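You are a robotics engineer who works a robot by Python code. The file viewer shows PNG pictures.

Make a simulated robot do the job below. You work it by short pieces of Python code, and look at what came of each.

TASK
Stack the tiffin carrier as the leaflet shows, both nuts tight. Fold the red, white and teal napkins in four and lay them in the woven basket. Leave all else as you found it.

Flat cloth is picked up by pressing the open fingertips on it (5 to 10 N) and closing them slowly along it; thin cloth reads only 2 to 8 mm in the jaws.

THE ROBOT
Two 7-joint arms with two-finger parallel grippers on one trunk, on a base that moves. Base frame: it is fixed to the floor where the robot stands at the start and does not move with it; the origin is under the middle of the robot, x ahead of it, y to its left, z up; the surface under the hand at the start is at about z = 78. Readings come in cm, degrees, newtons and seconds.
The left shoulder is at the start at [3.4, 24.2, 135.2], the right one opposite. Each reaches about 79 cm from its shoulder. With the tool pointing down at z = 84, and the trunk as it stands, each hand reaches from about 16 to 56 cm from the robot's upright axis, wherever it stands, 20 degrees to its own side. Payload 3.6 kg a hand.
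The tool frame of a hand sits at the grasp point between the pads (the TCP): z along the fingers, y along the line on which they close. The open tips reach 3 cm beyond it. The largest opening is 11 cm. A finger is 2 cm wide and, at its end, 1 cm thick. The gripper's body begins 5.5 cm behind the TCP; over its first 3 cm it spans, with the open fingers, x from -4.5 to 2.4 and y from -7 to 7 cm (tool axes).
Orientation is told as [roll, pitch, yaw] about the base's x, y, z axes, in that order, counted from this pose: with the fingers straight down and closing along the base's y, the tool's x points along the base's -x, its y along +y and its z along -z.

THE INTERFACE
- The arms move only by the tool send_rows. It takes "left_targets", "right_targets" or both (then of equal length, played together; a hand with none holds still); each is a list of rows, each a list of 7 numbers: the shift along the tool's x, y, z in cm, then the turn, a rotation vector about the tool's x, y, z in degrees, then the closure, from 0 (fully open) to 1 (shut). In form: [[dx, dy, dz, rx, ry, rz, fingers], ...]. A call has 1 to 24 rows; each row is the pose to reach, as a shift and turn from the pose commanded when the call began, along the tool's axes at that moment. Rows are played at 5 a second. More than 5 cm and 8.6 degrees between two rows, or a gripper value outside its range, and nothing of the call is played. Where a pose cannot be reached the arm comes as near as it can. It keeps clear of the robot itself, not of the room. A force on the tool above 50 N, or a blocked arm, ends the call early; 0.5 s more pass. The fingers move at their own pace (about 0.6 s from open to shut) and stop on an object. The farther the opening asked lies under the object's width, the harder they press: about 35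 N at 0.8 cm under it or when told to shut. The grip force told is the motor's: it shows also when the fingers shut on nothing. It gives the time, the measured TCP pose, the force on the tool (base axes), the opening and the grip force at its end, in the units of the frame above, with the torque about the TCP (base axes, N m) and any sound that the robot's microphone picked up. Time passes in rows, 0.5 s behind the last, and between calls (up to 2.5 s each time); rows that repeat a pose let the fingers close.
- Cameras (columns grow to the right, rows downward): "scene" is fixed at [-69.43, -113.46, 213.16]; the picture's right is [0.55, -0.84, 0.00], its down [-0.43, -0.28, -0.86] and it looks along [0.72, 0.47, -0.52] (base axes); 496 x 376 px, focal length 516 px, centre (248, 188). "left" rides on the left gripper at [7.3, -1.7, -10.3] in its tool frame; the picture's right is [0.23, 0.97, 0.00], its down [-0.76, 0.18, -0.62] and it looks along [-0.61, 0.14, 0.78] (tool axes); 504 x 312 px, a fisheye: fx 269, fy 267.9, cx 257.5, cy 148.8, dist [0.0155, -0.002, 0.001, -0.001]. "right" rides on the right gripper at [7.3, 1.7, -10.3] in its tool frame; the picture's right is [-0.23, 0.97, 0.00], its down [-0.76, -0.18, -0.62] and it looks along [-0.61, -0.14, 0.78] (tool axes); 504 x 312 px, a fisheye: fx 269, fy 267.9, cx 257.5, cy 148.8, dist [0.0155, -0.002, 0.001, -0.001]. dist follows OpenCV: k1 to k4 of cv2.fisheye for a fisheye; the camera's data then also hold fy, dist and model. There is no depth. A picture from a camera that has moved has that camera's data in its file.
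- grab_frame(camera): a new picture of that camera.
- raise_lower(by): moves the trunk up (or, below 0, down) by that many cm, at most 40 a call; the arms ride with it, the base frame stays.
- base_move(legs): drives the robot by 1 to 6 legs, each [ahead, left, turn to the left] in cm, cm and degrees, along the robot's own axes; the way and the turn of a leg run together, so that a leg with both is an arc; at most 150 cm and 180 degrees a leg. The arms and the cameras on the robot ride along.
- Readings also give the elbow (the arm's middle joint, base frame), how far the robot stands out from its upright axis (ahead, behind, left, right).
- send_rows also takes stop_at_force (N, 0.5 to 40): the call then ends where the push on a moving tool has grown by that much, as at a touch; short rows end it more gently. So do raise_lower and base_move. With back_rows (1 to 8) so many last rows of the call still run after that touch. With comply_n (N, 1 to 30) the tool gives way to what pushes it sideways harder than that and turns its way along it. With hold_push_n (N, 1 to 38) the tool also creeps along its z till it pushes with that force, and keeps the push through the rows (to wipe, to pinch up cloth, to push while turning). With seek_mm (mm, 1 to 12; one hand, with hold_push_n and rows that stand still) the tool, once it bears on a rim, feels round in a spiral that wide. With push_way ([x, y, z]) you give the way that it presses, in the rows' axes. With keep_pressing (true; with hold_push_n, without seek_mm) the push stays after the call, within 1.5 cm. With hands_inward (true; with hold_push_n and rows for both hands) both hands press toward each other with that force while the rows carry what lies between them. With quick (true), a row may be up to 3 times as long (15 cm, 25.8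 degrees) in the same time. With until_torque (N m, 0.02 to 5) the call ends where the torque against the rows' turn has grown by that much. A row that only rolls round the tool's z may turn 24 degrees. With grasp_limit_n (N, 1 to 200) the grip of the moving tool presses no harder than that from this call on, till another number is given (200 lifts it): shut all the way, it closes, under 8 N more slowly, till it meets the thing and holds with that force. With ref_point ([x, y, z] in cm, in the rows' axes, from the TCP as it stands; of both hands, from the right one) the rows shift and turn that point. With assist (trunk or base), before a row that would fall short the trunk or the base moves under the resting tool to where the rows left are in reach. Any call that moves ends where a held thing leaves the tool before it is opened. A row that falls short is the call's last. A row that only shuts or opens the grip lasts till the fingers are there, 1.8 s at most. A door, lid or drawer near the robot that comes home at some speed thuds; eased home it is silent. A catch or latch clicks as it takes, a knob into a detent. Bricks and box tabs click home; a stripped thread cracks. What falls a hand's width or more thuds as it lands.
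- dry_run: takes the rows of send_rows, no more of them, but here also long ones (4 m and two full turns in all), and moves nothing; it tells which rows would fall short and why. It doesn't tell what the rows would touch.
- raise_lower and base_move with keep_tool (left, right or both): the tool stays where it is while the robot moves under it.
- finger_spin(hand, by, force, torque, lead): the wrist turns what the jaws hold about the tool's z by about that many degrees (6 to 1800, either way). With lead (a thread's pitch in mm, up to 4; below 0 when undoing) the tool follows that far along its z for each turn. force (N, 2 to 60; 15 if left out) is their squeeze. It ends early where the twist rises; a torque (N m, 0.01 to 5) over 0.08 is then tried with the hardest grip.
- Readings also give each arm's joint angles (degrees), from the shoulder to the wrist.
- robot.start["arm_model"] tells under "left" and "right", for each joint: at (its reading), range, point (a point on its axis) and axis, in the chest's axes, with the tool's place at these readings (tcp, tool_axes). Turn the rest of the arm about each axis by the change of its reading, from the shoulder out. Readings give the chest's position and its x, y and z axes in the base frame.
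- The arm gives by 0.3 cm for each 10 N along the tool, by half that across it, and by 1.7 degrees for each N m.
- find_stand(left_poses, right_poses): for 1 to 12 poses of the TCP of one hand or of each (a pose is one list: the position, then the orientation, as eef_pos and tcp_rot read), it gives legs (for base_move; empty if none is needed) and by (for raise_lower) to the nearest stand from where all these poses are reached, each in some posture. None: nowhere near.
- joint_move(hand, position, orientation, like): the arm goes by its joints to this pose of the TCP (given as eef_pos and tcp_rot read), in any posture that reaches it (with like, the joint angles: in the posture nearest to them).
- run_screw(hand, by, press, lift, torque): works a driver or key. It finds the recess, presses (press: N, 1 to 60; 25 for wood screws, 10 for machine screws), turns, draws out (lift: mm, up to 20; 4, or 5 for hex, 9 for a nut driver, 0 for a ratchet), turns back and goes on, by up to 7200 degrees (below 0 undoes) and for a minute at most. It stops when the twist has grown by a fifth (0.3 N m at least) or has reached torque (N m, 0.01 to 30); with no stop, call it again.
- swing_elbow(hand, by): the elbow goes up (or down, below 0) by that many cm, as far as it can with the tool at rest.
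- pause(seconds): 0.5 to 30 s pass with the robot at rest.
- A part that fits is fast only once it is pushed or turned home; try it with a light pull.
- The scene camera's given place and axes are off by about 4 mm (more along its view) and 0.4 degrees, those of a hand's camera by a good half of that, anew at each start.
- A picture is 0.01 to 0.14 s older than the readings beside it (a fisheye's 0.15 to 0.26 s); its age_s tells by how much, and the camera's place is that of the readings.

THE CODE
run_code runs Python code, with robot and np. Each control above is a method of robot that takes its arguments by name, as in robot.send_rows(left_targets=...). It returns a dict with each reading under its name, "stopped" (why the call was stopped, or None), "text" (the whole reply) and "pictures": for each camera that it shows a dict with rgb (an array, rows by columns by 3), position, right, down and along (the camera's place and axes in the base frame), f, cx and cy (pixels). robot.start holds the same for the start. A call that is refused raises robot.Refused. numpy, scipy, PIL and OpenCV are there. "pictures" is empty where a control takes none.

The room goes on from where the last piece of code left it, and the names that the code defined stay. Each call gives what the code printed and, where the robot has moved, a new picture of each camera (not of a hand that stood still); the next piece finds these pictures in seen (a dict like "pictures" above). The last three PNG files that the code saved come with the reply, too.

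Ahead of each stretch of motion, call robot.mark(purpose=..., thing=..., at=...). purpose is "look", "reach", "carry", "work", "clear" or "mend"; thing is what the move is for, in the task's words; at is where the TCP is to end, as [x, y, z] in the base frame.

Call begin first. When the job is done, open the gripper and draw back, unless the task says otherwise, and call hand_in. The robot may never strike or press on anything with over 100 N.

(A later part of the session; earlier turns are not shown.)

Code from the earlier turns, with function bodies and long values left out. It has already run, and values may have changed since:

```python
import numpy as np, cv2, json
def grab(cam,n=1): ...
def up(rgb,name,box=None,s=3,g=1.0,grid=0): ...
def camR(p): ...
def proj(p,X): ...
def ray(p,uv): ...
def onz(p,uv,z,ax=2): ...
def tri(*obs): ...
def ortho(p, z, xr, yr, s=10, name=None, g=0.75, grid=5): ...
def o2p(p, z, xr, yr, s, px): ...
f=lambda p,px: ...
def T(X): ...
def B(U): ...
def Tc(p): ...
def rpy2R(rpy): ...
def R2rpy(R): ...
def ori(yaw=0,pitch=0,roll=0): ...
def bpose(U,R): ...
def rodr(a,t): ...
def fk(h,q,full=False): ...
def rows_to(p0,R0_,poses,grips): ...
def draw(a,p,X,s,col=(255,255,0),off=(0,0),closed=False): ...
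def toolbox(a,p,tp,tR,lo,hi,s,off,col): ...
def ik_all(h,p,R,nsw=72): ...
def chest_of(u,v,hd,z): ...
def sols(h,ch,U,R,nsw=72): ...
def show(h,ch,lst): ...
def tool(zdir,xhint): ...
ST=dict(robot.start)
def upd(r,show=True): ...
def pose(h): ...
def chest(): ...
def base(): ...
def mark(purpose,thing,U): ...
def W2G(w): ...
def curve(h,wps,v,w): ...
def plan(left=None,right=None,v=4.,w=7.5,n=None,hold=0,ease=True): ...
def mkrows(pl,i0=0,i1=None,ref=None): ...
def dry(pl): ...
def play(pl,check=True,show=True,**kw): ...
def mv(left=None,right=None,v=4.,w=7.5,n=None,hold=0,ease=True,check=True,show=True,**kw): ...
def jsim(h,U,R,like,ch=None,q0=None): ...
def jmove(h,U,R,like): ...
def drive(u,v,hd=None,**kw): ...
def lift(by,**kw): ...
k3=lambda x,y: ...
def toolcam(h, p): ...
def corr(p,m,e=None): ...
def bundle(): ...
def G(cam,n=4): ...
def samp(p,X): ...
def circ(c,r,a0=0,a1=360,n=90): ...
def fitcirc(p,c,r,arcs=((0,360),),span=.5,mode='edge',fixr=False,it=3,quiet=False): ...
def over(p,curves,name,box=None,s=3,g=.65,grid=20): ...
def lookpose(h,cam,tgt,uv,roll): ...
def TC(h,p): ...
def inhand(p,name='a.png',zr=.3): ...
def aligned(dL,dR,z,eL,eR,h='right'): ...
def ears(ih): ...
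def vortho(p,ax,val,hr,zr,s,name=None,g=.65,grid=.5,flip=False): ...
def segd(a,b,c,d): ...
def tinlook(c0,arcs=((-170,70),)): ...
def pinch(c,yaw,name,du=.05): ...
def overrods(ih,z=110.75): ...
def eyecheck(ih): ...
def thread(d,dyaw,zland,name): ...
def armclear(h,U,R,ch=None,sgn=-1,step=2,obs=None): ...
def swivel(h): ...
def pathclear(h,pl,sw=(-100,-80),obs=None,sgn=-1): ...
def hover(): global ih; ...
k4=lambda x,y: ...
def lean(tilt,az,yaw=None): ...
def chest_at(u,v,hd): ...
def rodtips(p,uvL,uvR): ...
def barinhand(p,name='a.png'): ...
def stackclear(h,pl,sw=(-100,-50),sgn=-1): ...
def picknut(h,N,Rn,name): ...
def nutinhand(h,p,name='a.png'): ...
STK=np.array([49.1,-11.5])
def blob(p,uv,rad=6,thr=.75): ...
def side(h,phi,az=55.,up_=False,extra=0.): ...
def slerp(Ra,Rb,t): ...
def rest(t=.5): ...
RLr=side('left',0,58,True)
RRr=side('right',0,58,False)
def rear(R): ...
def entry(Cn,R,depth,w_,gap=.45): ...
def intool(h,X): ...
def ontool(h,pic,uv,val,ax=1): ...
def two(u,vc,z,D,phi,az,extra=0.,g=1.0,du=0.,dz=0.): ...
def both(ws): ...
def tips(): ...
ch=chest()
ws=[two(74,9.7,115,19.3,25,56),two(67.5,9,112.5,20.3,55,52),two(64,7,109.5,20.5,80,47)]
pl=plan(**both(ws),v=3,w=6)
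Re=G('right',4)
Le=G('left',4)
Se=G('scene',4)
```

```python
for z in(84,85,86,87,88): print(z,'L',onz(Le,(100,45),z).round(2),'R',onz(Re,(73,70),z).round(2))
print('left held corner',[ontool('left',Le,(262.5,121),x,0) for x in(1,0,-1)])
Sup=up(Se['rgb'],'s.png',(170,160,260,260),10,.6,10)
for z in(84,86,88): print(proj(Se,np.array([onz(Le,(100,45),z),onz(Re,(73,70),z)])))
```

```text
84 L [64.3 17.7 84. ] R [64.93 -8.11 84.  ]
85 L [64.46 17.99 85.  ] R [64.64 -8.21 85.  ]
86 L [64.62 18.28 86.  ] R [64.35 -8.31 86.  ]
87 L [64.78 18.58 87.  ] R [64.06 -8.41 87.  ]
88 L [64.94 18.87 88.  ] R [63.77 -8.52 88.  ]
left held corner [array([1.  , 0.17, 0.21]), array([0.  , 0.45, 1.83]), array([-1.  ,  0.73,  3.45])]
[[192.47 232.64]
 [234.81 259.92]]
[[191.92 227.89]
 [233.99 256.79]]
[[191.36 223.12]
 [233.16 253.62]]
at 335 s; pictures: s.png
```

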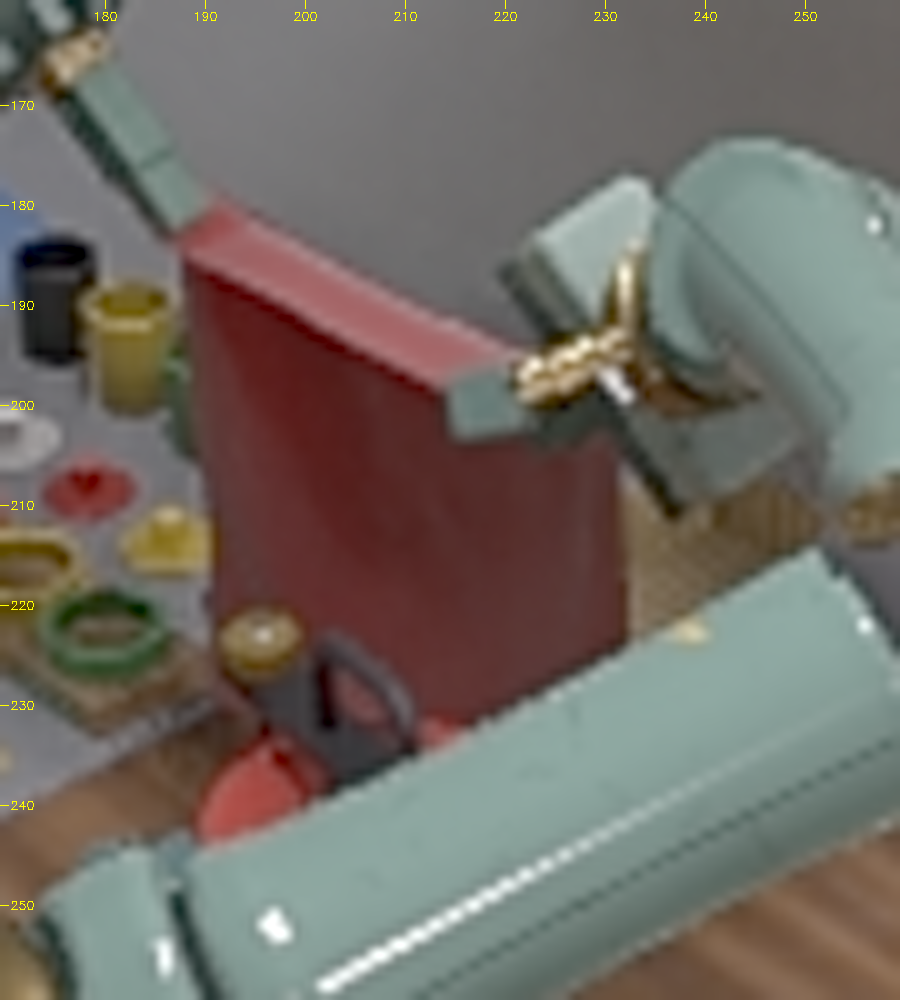

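```python
vc=-13.5; D=20.1
wsA=[two(64,-3,109.8,D,87,46),two(62.5,vc+1,108.3,D,90,45),two(61.5,vc,104.5,D,90,45)]
plA=plan(**both(wsA),v=3,w=6); print(len(plA['left']),dry(plA))
stackclear('right',plA,(-110,-50),0); stackclear('left',plA,(50,110),0)
wsB=[two(61.8,vc,102.3,D,90,45),two(64,vc,99.8,D,90,45),two(68.8,vc,95.5,D,92,45,4),two(73.3,vc,91,D,95,45,8),two(71.5,vc,88.8,D,95,45,6),two(67,vc,85.8,D,95,44,2)]
print(dry(plan(**both(wsA+wsB),v=3,w=6)))
mark('carry','red napkin',wsA[-1]['right'][0])
r=play(plA)
Rf=G('right',1);Lf=G('left',1);Sf=G('scene',1)
```

```text
9 every row is in reach
  arm/wrist/body: 10.3/13.6/4.8 12.4/15.3/6.5 14.4/17.1/8.5 16.3/18.6/9.8 18.5/20.1/11.7 20.5/21.4/13.5 21.6/22.1/14.4 21.3/21.1/13.1 20.9/20.3/12.3
  arm/wrist/body: 32.2/34.8/25.7 31.7/32.5/23.8 30.7/30.3/21.9 28.5/28.2/20.0 25.9/25.5/17.4 23.2/22.9/14.9 21.3/20.9/13.0 19.5/18.5/10.8 18.7/17.5/9.8
every row is in reach
t=337.1 stopped=None
 l p[ 61.43  -1.3  106.66] rpy[ 45.   -0.1 180. ] F[ 1.7 -0.9  0.1] M[-0.03  0.13 -0.19] w0.18 g35 q[ 115   39 -113   98  -56   50   23] e[ 43  34 126]
 r p[ 61.46 -25.76 106.65] rpy[45.  -0.1 -0.1] F[ 0.4  1.1 -0.1] M[0.07 0.03 0.09] w0.18 g35 q[ 106   56 -101   98  151  -68   48] e[ 38 -56 122]
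 {"left joints allow a turn about the tool's z of": [200.0, -180.0], "right joints allow a turn about the tool's z of": [130.0, -290.0]}
at 338 s; pictures: scene, right, left
```

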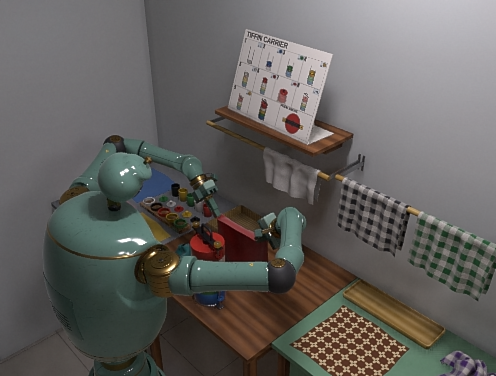

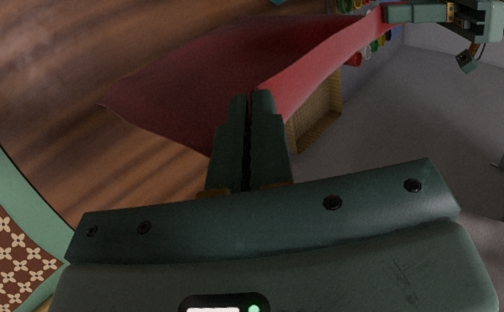

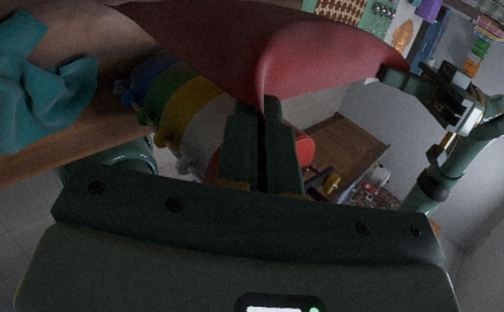

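```python
Rf=G('right',4);Lf=G('left',4);Sf=G('scene',4)
up(Rf['rgb'],'r.png',(60,0,330,170),4,.5,20);up(Lf['rgb'],'l.png',(0,0,270,170),4,.5,20);up(Sf['rgb'],'s.png',(190,195,310,315),9,.6,10)
print(tips())
```

```text
{'left': array([ 61.43,  -3.42, 104.54]), 'right': array([ 61.47, -23.64, 104.53])}
at 338 s; pictures: r.png, l.png, s.png
```

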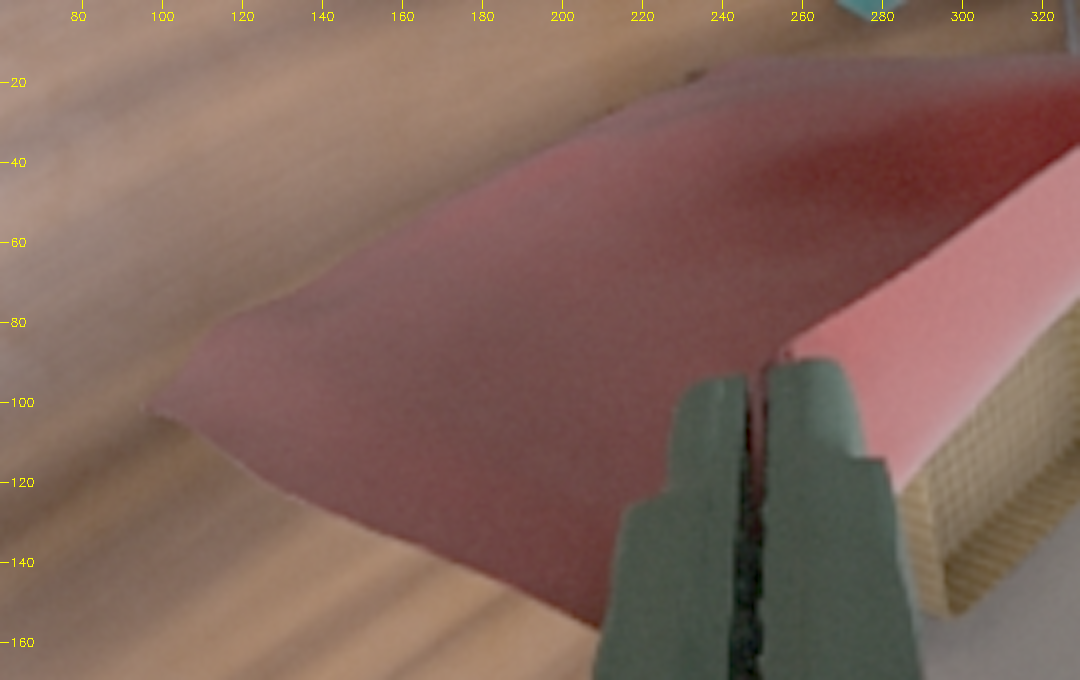

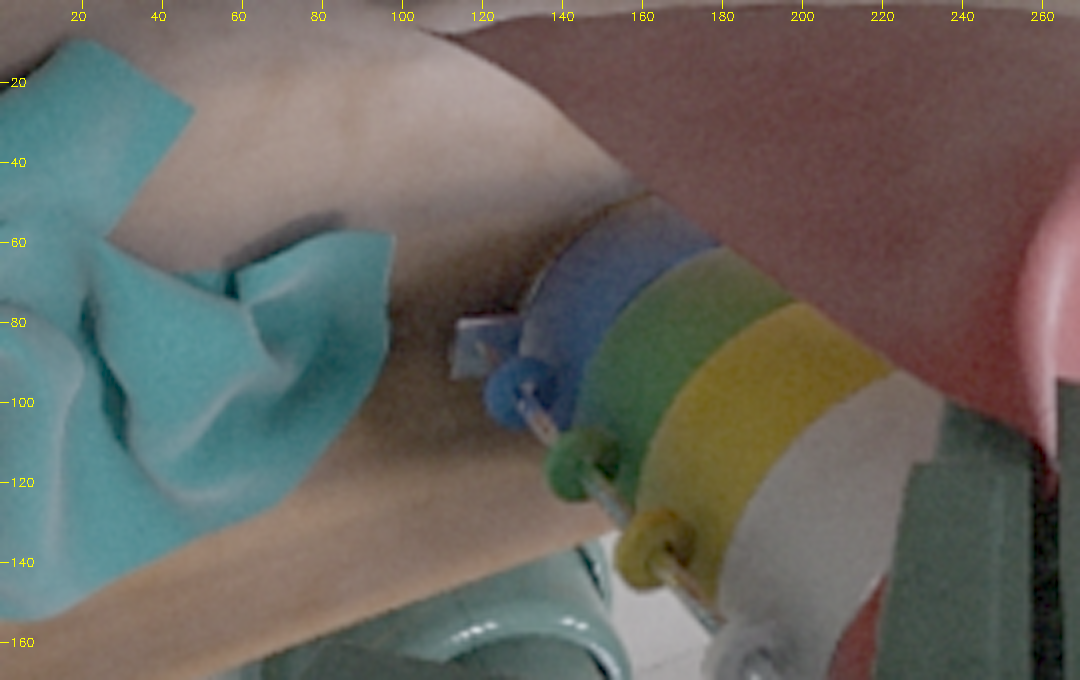

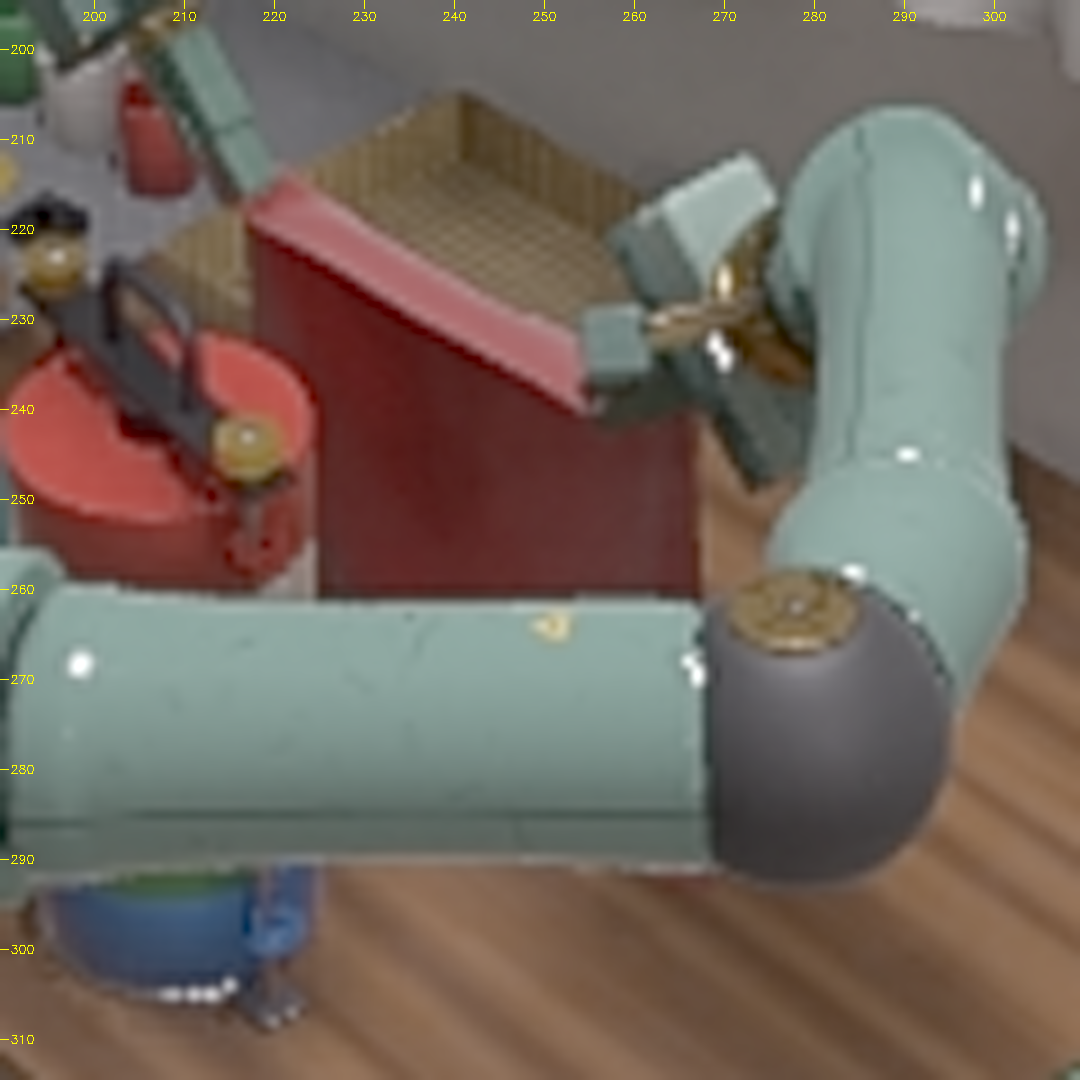

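```python
print('red lower left',tri((Rf,(243,14)),(Lf,(104,7))))
for z in(78.2,79,80,81): print(z,onz(Lf,(104,7),z).round(2),onz(Rf,(243,14),z).round(2),onz(Rf,(96,101),z).round(2))
print('teal',[onz(Lf,p,78.5).round(1) for p in[(48,26),(98,58),(20,9)]],[onz(Le,p,78.5).round(1) for p in[(99,148),(199,88)]])
ortho(Lf,78.5,(40,72),(-8,28),28,'l.png',.55,2);ortho(Le,78.5,(40,72),(-8,28),28,'r.png',.55,2)
```

```text
red lower left (array([61.86, -2.18, 80.05]), [[-0.2, 2.3], [-1.1, 3.2]])
78.2 [61.87 -2.83 78.2 ] [61.88 -0.46 78.2 ] [ 63.36 -28.52  78.2 ]
79 [62.03 -2.61 79.  ] [61.72 -1.13 79.  ] [ 63.17 -28.58  79.  ]
80 [62.23 -2.32 80.  ] [61.51 -1.98 80.  ] [ 62.92 -28.67  80.  ]
81 [62.44 -2.03 81.  ] [61.3  -2.82 81.  ] [ 62.67 -28.75  81.  ]
teal [array([60.6,  4.4, 78.5]), array([55.2, -1.9, 78.5]), array([63.3,  7.6, 78.5])] [array([47. , 18.7, 78.5]), array([52.5, -2.6, 78.5])]
at 338 s; pictures: l.png, r.png
```

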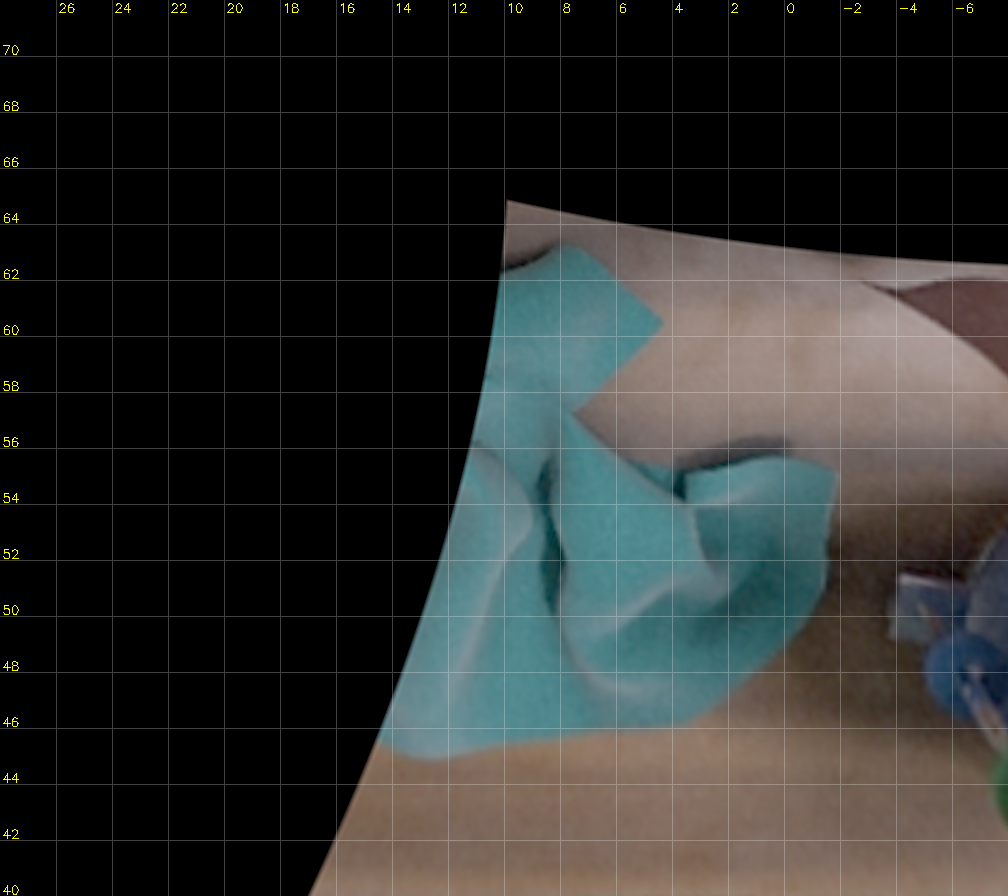

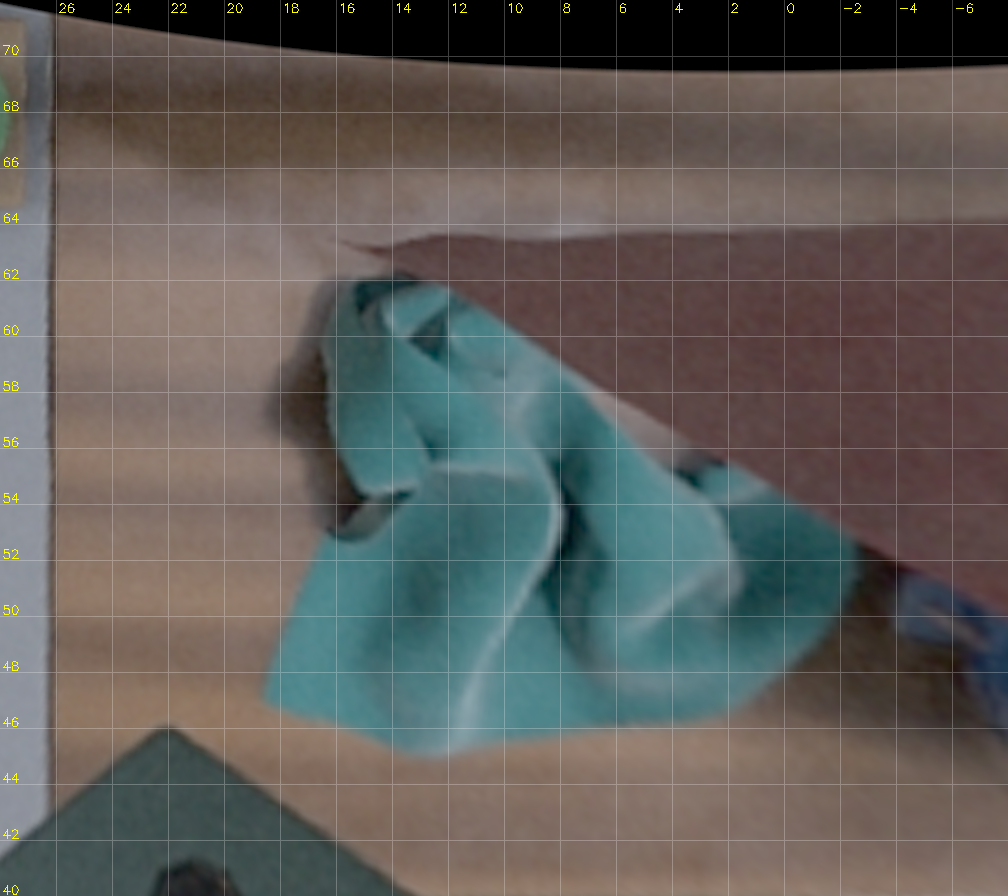

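```python
wsB=[two(62.2,vc,102.6,D,90,45),two(64.7,vc,100.1,D,90,45),two(69.2,vc,95.7,D,92,45,4),two(73.6,vc,91.2,D,95,45,8),two(71.6,vc,89.0,D,95,45,6),two(67.3,vc,86.0,D,95,44,2)]
plB=plan(**both(wsB),v=1.6,w=4); print(len(plB['left']),dry(plB))
stackclear('right',plB,(-110,-50),0); stackclear('left',plB,(50,110),0)
mark('work','red napkin',wsB[-1]['right'][0])
r=play(plB); rest()
Rg=G('right',4);Lg=G('left',4);Sg=G('scene',4)
up(Rg['rgb'],'r.png',None,2,.55,0);up(Lg['rgb'],'l.png',None,2,.55,0);up(Sg['rgb'],'s.png',(190,195,330,335),7,.6,10)
print(tips())
```

```text
18 every row is in reach
  arm/wrist/body: 20.7/20.0/11.9 20.3/19.8/11.4 20.2/19.9/11.3 20.1/20.2/11.5 20.0/20.5/11.8 19.9/20.8/12.2 19.7/21.2/12.7 19.6/21.7/13.4 19.3/22.4/14.2 18.8/23.3/15.3 18.1/24.1/16.2 17.6/24.5/16.6 17.6/24.3/16.3 18.0/23.5/15.4 18.2/22.8/14.7 18.3/22.1/13.9 18.4/21.3/13.1 18.4/21.0/12.8
  arm/wrist/body: 18.4/17.1/9.6 18.1/16.8/9.7 18.1/17.0/10.4 18.2/17.3/11.4 18.3/17.6/12.3 18.4/18.0/12.8 18.4/18.4/13.4 18.5/19.0/14.2 18.5/19.7/15.1 18.5/20.7/16.2 18.2/21.6/17.2 17.9/22.0/17.7 17.8/21.8/17.3 17.9/20.9/16.3 17.9/20.2/15.5 17.8/19.4/14.6 17.6/18.6/13.6 17.5/18.2/13.1
t=342.6 stopped=None
 l p[67.44 -1.37 88.09] rpy[  44.2   -5.1 -178. ] F[ 1.9 -0.6  0.2] M[-0.02  0.15 -0.21] w0.18 g35 q[  88   25 -110   66  -52   53    2] e[ 47  27 114]
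 r p[ 67.37 -25.6   88.11] rpy[44.1  5.  -1.9] F[ 0.4  0.6 -0.1] M[0.09 0.02 0.06] w0.18 g35 q[ 71  38 -76  66 139 -77  38] e[ 42 -49 109]
 {"left joints allow a turn about the tool's z of": [180.0, -190.0], "right joints allow a turn about the tool's z of": [150.0, -230.0]}
{'left': array([67.35, -3.47, 85.97]), 'right': array([ 67.25, -23.52,  85.96])}
at 343 s; pictures: scene, right, left, r.png, l.png, s.png
```

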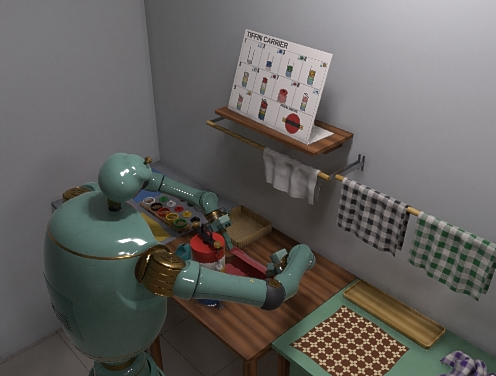

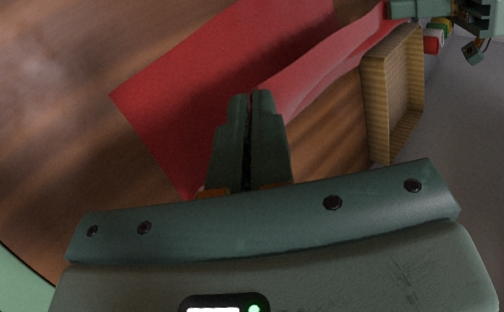

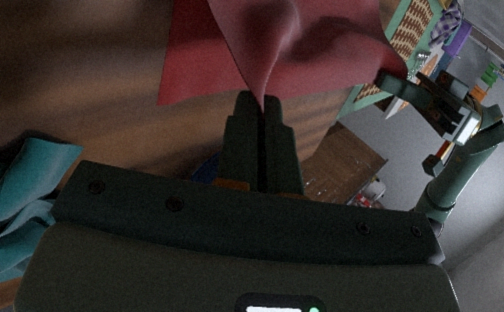

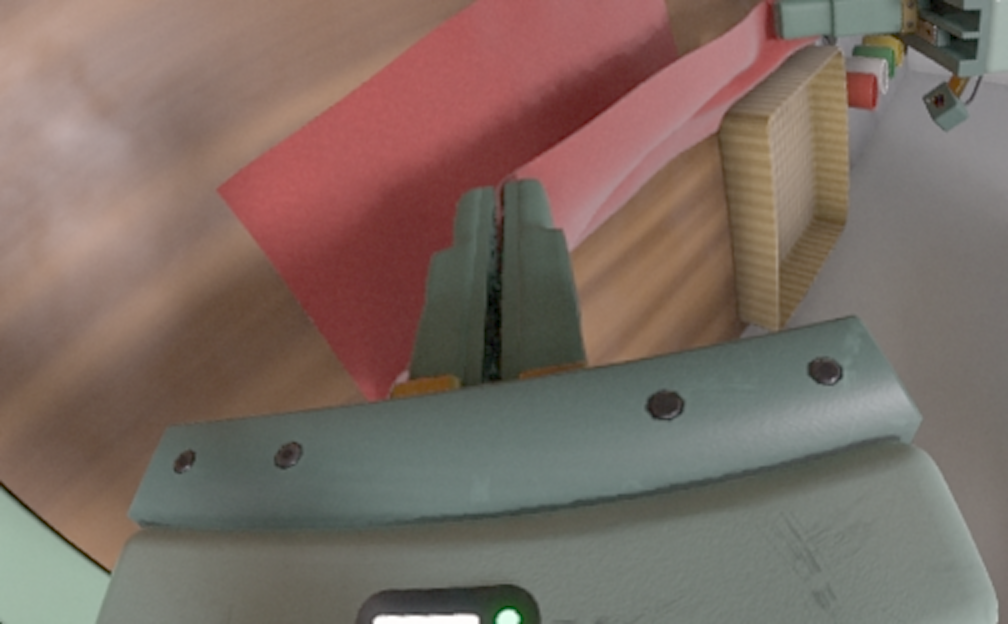

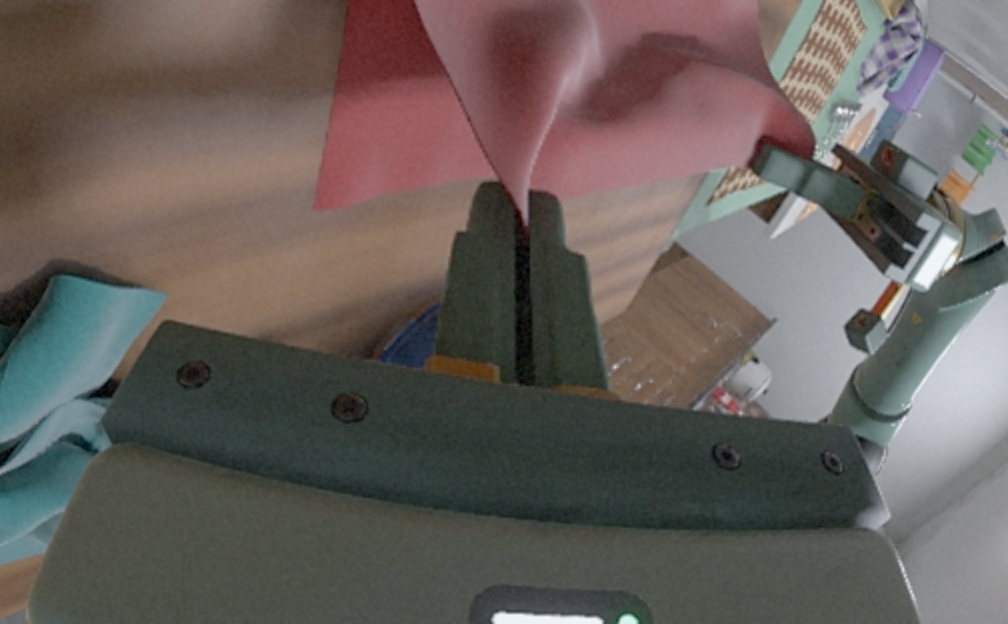

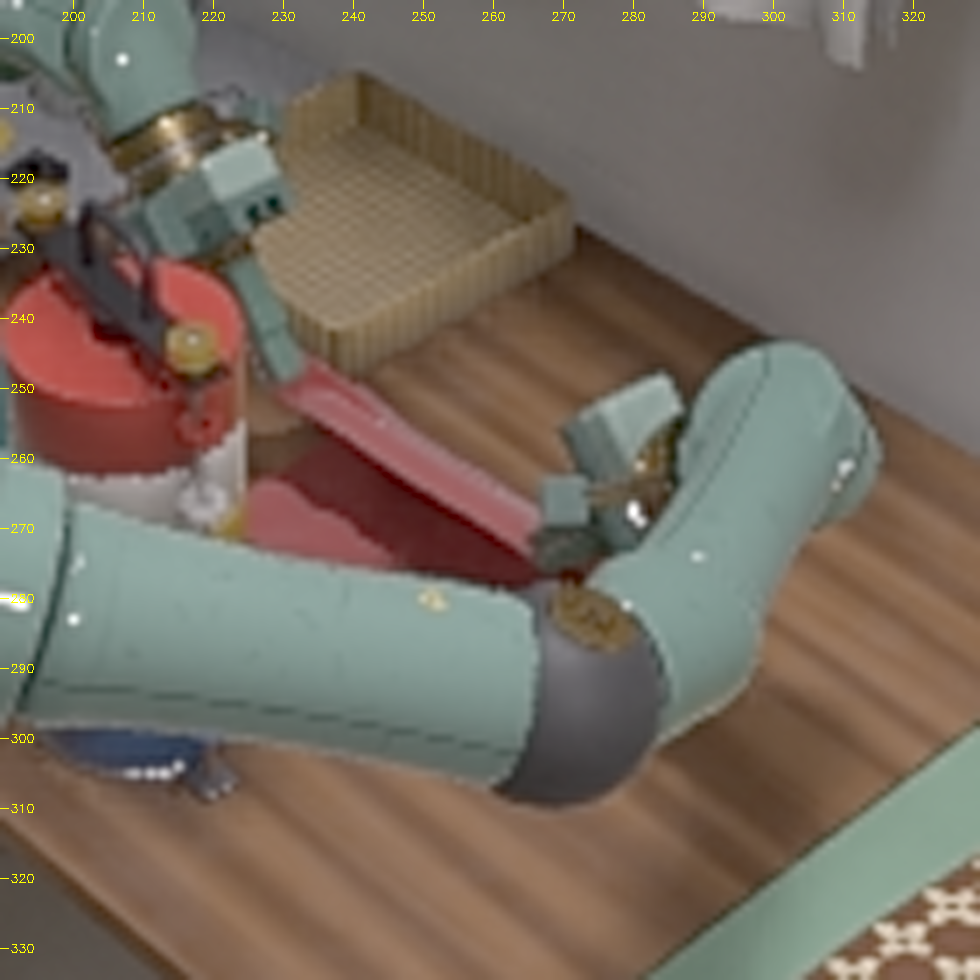

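```python
cL=onz(Lg,(157,105),78.2); cR=onz(Rg,(109,95),78.2); print(cL,cR,np.linalg.norm(cL-cR))
print('left edge',onz(Lg,(174,0),78.2),'right edge',onz(Rg,(186,199),78.2),'hem',onz(Rg,(235,0),78.2),onz(Lg,(240,90),78.2),'left edge by right cam',onz(Rg,(333,0),78.2),onz(Rg,(338,28),78.2))
up(Lg['rgb'],'l.png',(200,0,420,160),5,.5,10);up(Rg['rgb'],'r.png',(200,0,420,160),5,.5,10)
for h,pic,uv in[('left',Lg,(262.5,117)),('right',Rg,(248,125))]:
    print(h,ontool(h,pic,uv,0.,1),[ontool(h,pic,uv,x,0) for x in(1,0)])
```

```text
[62.72 -1.81 78.2 ] [ 63.88 -28.98  78.2 ] 27.19583742365126
left edge [71.05 -1.8  78.2 ] right edge [ 74.92 -28.37  78.2 ] hem [ 61.94 -16.13  78.2 ] [ 62.48 -10.87  78.2 ] left edge by right cam [65.82 -1.51 78.2 ] [69.5  -1.87 78.2 ]
left [ 1.56  0.   -0.43] [array([1.  , 0.16, 0.51]), array([0.  , 0.43, 2.18])]
right [ 0.87  0.   -0.16] [array([ 1.  ,  0.04, -0.36]), array([ 0.  , -0.26,  1.22])]
at 343 s; pictures: l.png, r.png
```

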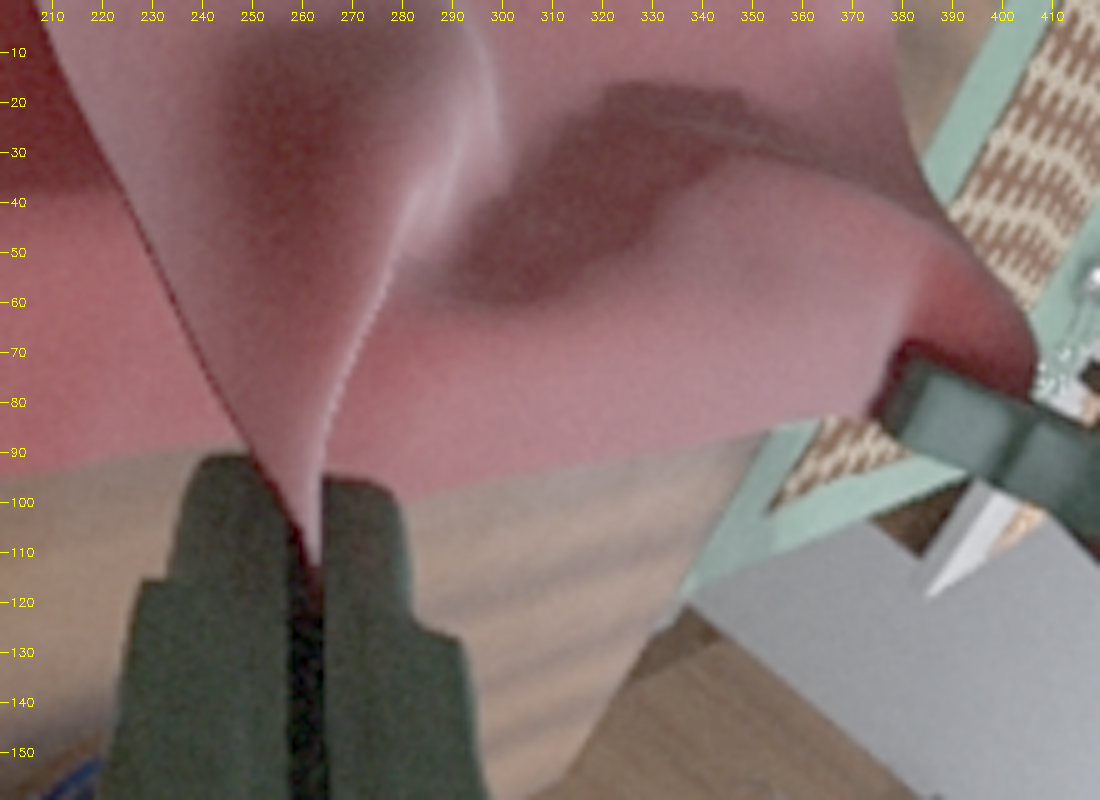

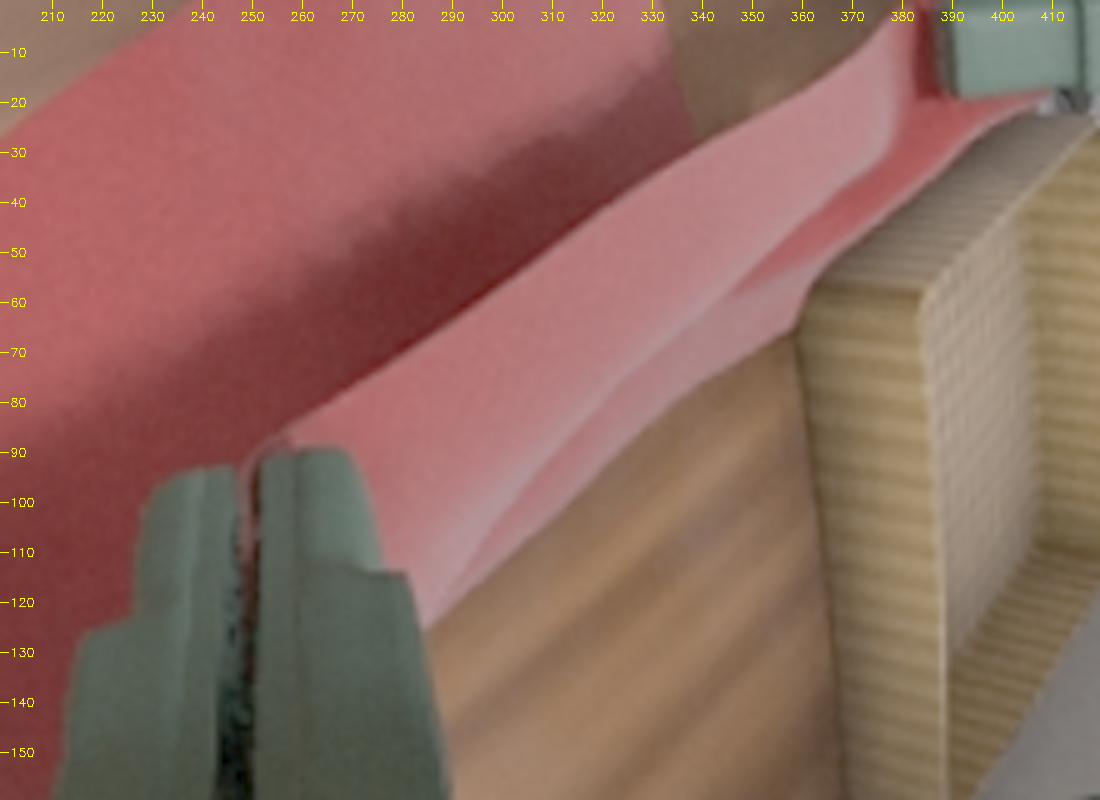

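```python
vc=-14.6
wsC=[two(65.0,vc+.3,82.6,D,93,43,0,du=-.5),two(63.8,vc,79.75,D,90,42,0,du=-.9)]
plC=plan(**both(wsC),v=1.5,w=4); print(len(plC['left']),dry(plC))
mark('work','red napkin',wsC[-1]['right'][0])
r=play(plC,stop_at_force=None) if False else play(plC)
print(tips())
Rh=G('right',1);Lh=G('left',1)
```

```text
7 every row is in reach
t=345.1 stopped=None
 l p[63.38 -2.55 81.97] rpy[ 41.8  -0.2 179.9] F[ 1.9 -1.1  0.3] M[-0.04  0.18 -0.15] w0.18 g35 q[  83   26 -113   74  -57   39    6] e[ 46  28 111]
 r p[ 64.21 -26.62  81.96] rpy[42.   0.4  0.1] F[0.5 0.9 0.2] M[0.09 0.08 0.07] w0.18 g35 q[ 63  41 -76  70 131 -68  29] e[ 39 -50 106]
 {"left joints allow a turn about the tool's z of": [180.0, -200.0], "right joints allow a turn about the tool's z of": [160.0, -210.0]}
{'left': array([63.37, -4.55, 79.73]), 'right': array([ 64.19, -24.62,  79.73])}
at 345 s; pictures: scene, right, left
```

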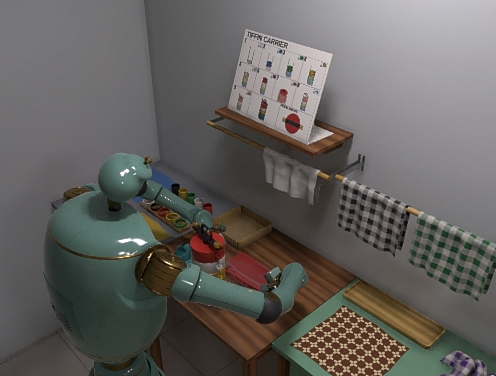

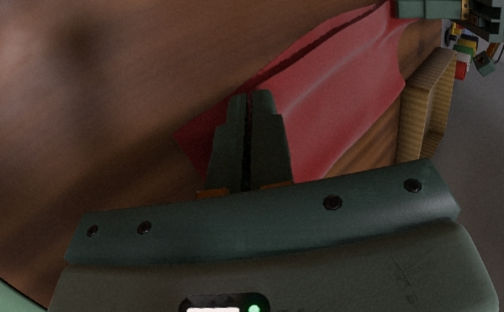

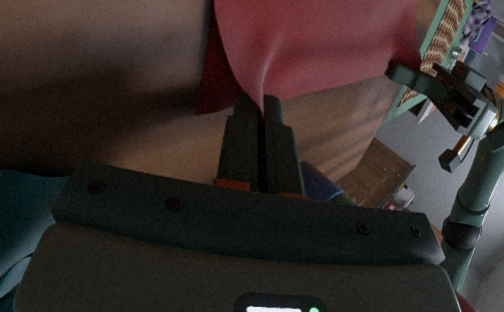

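```python
def outwps(h,w_=1.5,far=(5.5,7.5)):
    p,R=pose(h); s=1 if h=='left' else -1; g=W2G(w_)
    return [(p+[0,s*.15,.15],R,g),(p+[0,s*1.6,.9],R,g),(p+[0,s*4.0,2.8],R,g),(p+[0,s*far[0],far[1]],R,g)]
wl=outwps('left'); wr=outwps('right')
mark('clear','red napkin',wr[-1][0])
r=mv(left=wl[:1],right=wr[:1],n=2,hold=1,check=False,show=False)
r=mv(left=wl[1:],right=wr[1:],v=1.4); rest()
Ri=G('right',4);Li=G('left',4);Si=G('scene',4)
ortho(Ri,78.4,(56,82),(-34,4),26,'r.png',.55,2);ortho(Li,78.4,(56,82),(-34,4),26,'l.png',.55,2);up(Si['rgb'],'s.png',(190,195,330,335),7,.6,10)
```

```text
t=347.9 stopped=None
 l p[63.31  2.92 89.4 ] rpy[ 41.9  -0.2 180. ] F[1.8 0.1 0. ] M[-0.    0.17 -0.17] w1.48 g0 q[  94   37 -115   85  -56   44    7] e[ 44  33 117]
 r p[ 64.2  -32.12  89.47] rpy[41.9  0.5  0.1] F[ 0.6 -0.3 -0.1] M[0.08 0.07 0.06] w1.48 g0 q[ 69  51 -75  77 138 -77  34] e[ 38 -54 110]
 {"left joints allow a turn about the tool's z of": [180.0, -200.0], "right joints allow a turn about the tool's z of": [160.0, -220.0]}
at 348 s; pictures: scene, right, left, r.png, l.png, s.png
```

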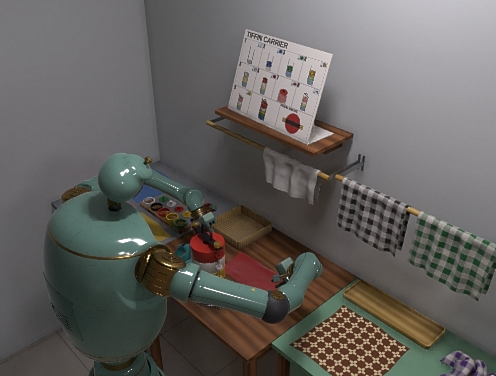

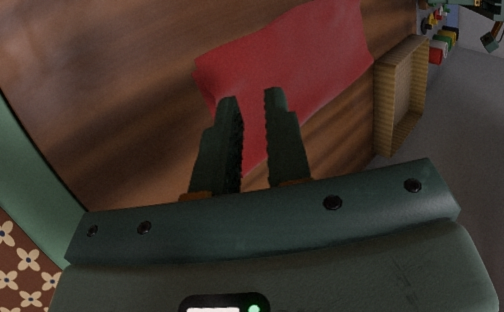

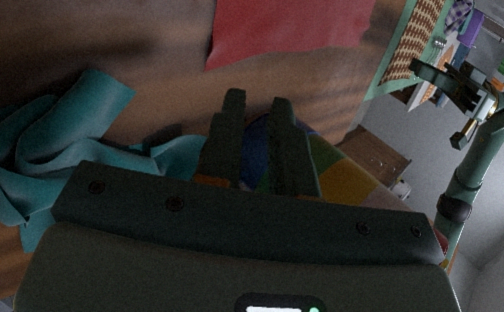

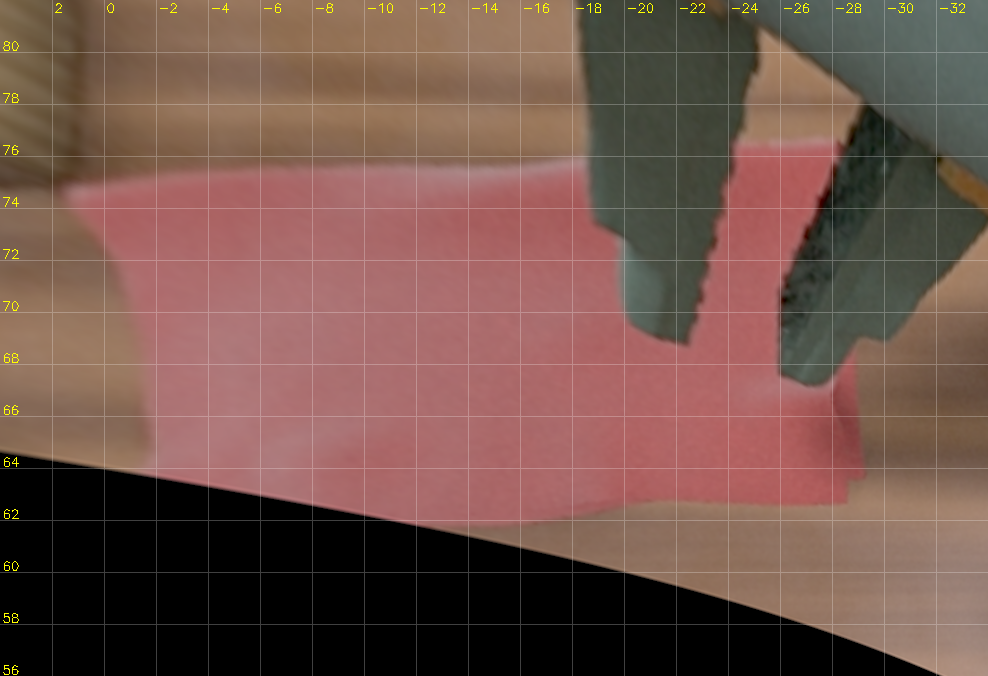

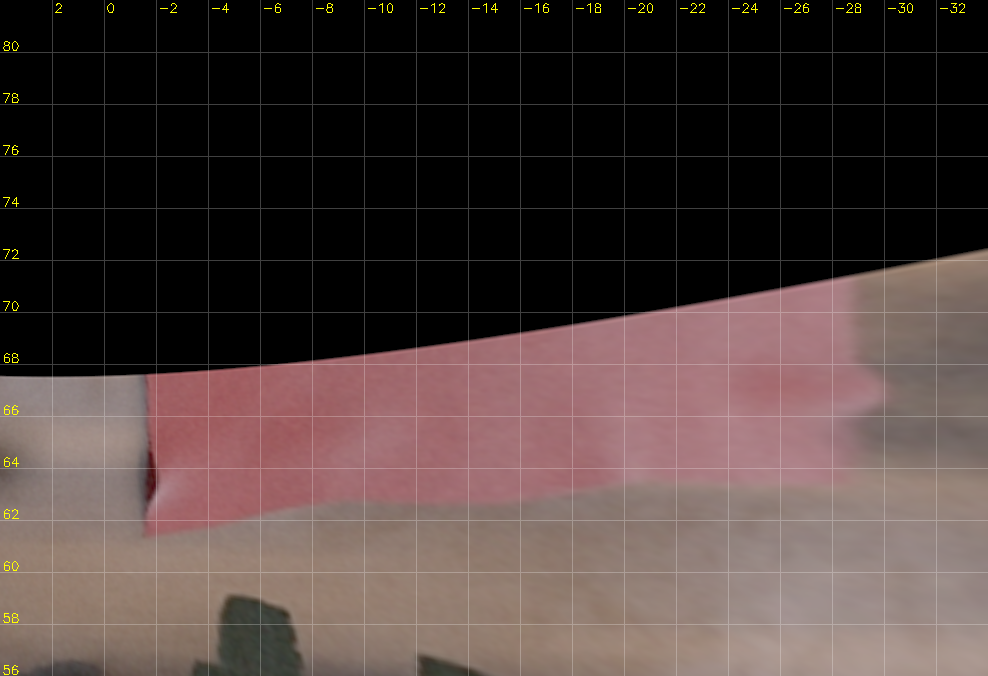

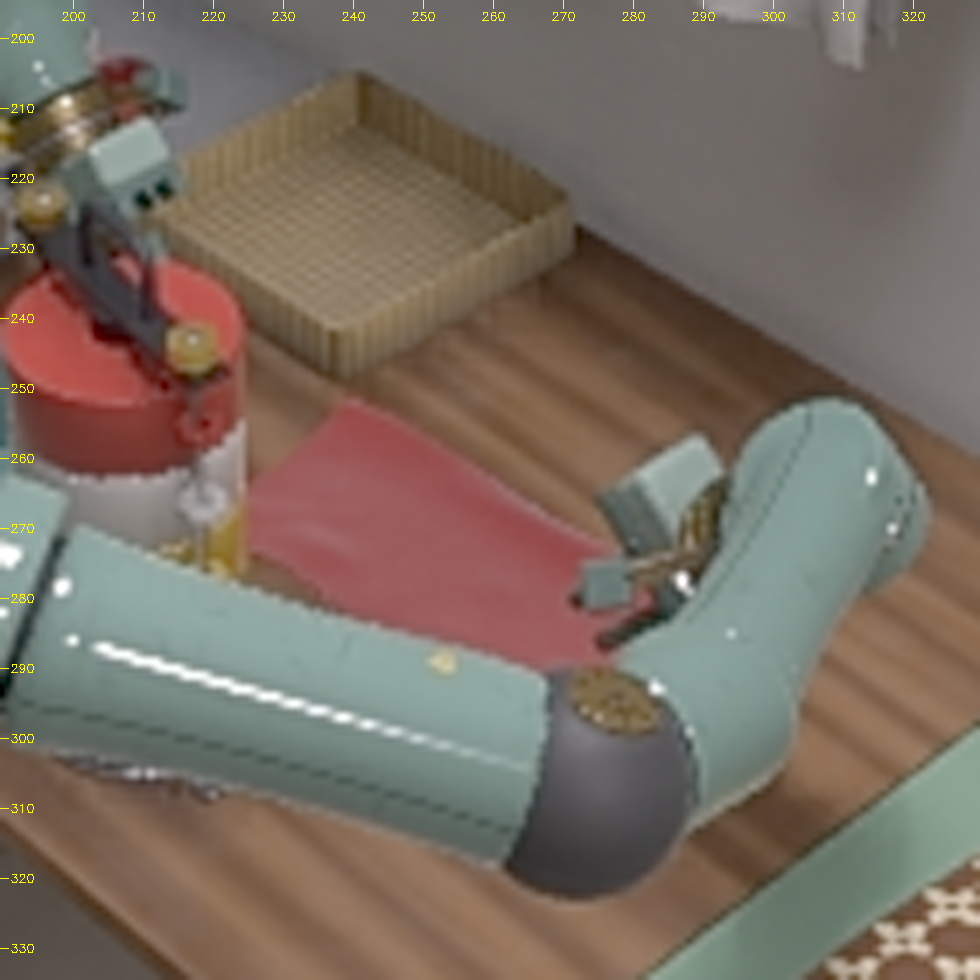

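```python
print(base(),chest(),ST['stands out'])
def clr(h,ch,U,R,sw):
    S=ch[0]+ch[1]@[1.96,24.18*(1 if h=='left' else -1),0]
    def dist(P):
        P=np.atleast_2d(P); d=[]
        for c,r_,top in[(STK,6.0,103.5),(STK+[0,7.15],1.3,107.6),(STK-[0,7.15],1.3,107.6),(STK+[0,2.5],1,111),(STK-[0,2.5],1,111)]:
            d.append(np.hypot(np.clip(np.hypot(*(P[:,:2]-c).T)-r_,0,None),np.clip(P[:,2]-top,0,None)))
        return np.min(d,0)
    t=np.linspace(0,1,25)[:,None]; W=np.asarray(U)-19*R[:,2]
    s=[x for x in sols(h,ch,U,R,36) if sw[0]-1<=x[2]<=sw[1]+1]
    arm=min([min((dist(W+(x[3]-W)*t)-(3.7+1.5*t[:,0])).min(),(dist(S+(x[3]-S)*t)-5).min()) for x in s] or [-99])
    return '%.0f(%.1f,m%.0f)'%(np.linalg.norm(W-S),arm,max([x[1] for x in s] or [-1]))
LP=[('pinch',[68.8,-15.3,81],ori(183)),('up',[70,-14,98],ori(183)),('bask0',[91,12,96],lean(25,0,90)),('bask1',[80.5,12,82.5],lean(35,0,90)),('bask0b',[91,12,96],lean(25,0,270)),('bask1b',[80.5,12,82.5],lean(35,0,270)),
 ('whiteL',[79.5,-8,115],RLr),('whiteLpre',[76,-3,115],RLr)]+[('f%d'%i,)+w['left'][:2] for i,w in enumerate([two(64,-20,109.5,20,80,47),two(62,-14,103,20,90,45),two(73.6,-14,91,20,95,45,8),two(63.8,-14,79.7,20,90,42)])]
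RP=[('whiteR',[79.5,-32,115],RRr),('whiteRpre',[76,-37,115],RRr)]+[('f%d'%i,)+w['right'][:2] for i,w in enumerate([two(64,-20,109.5,20,80,47),two(62,-14,103,20,90,45),two(73.6,-14,91,20,95,45,8),two(63.8,-14,79.7,20,90,42)])]
for st in[(15,-6,-15),(16,-8,-12),(16,-8,-18),(16,-11,-10)]:
    ch=chest_at(*st); print(st,'chest',ch[0].round(1))
    print('  L',' '.join(n+':'+clr('left',ch,U,R,(50,110)) for n,U,R in LP))
    print('  R',' '.join(n+':'+clr('right',ch,U,R,(-110,-50)) for n,U,R in RP))
print(swivel('left'),swivel('right'))
```

```text
[11.33 -7.94 -0.2 ] (array([ 16.11,  -7.79, 120.03]), array([[ 0.99, -0.  ,  0.14],
       [ 0.  ,  1.  ,  0.  ],
       [-0.14,  0.  ,  0.99]])) [62.0, 32.0, 48.0, 54.0]
(15, -6, -15) chest [ 19.7  -7.1 120. ]
  L pinch:55(3.5,m30) up:52(7.4,m37) bask0:56(19.1,m44) bask1:47(19.8,m16) bask0b:56(19.1,m54) bask1b:47(19.8,m56) whiteL:43(18.7,m43) whiteLpre:39(20.2,m32) f0:35(17.4,m25) f1:35(18.3,m23) f2:47(21.3,m56) f3:43(16.0,m45)
  R whiteR:57(22.7,m48) whiteRpre:55(26.0,m56) f0:49(26.5,m24) f1:47(20.2,m30) f2:60(14.1,m27) f3:54(16.9,m44)
(16, -8, -12) chest [ 20.7  -8.8 120. ]
  L pinch:55(3.4,m30) up:51(7.1,m37) bask0:56(18.2,m45) bask1:47(19.5,m18) bask0b:56(18.2,m53) bask1b:47(19.5,m56) whiteL:43(18.5,m43) whiteLpre:39(20.1,m33) f0:35(17.3,m24) f1:35(18.3,m23) f2:47(20.9,m56) f3:43(15.9,m45)
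  R whiteR:54(24.5,m57) whiteRpre:53(27.0,m67) f0:46(27.4,m26) f1:45(20.8,m32) f2:57(17.9,m36) f3:52(17.9,m49)
(16, -8, -18) chest [ 20.6  -9.3 120. ]
  L pinch:52(4.5,m40) up:49(8.5,m46) bask0:54(17.9,m43) bask1:45(19.7,m17) bask0b:54(17.9,m64) bask1b:45(19.7,m50) whiteL:40(18.7,m36) whiteLpre:36(20.2,m27) f0:33(17.5,m18) f1:32(18.3,m17) f2:45(20.2,m49) f3:41(15.9,m40)
  R whiteR:57(23.8,m45) whiteRpre:55(27.2,m56) f0:48(26.9,m27) f1:47(20.5,m33) f2:60(14.9,m25) f3:54(17.3,m41)
(16, -11, -10) chest [ 20.7 -11.7 120. ]
  L pinch:54(2.9,m33) up:50(6.5,m39) bask0:57(16.3,m45) bask1:48(18.7,m23) bask0b:57(16.3,m49) bask1b:48(18.7,m58) whiteL:43(17.9,m44) whiteLpre:39(19.8,m35) f0:35(16.9,m25) f1:35(18.1,m24) f2:48(19.9,m58) f3:44(15.6,m47)
  R whiteR:53(26.3,m60) whiteRpre:51(28.5,m67) f0:44(28.1,m29) f1:44(21.3,m36) f2:56(19.8,m39) f3:51(18.6,m49)
110.00000000000003 -83.99999999999999
at 348 s; pictures: none, as the robot has not moved
```

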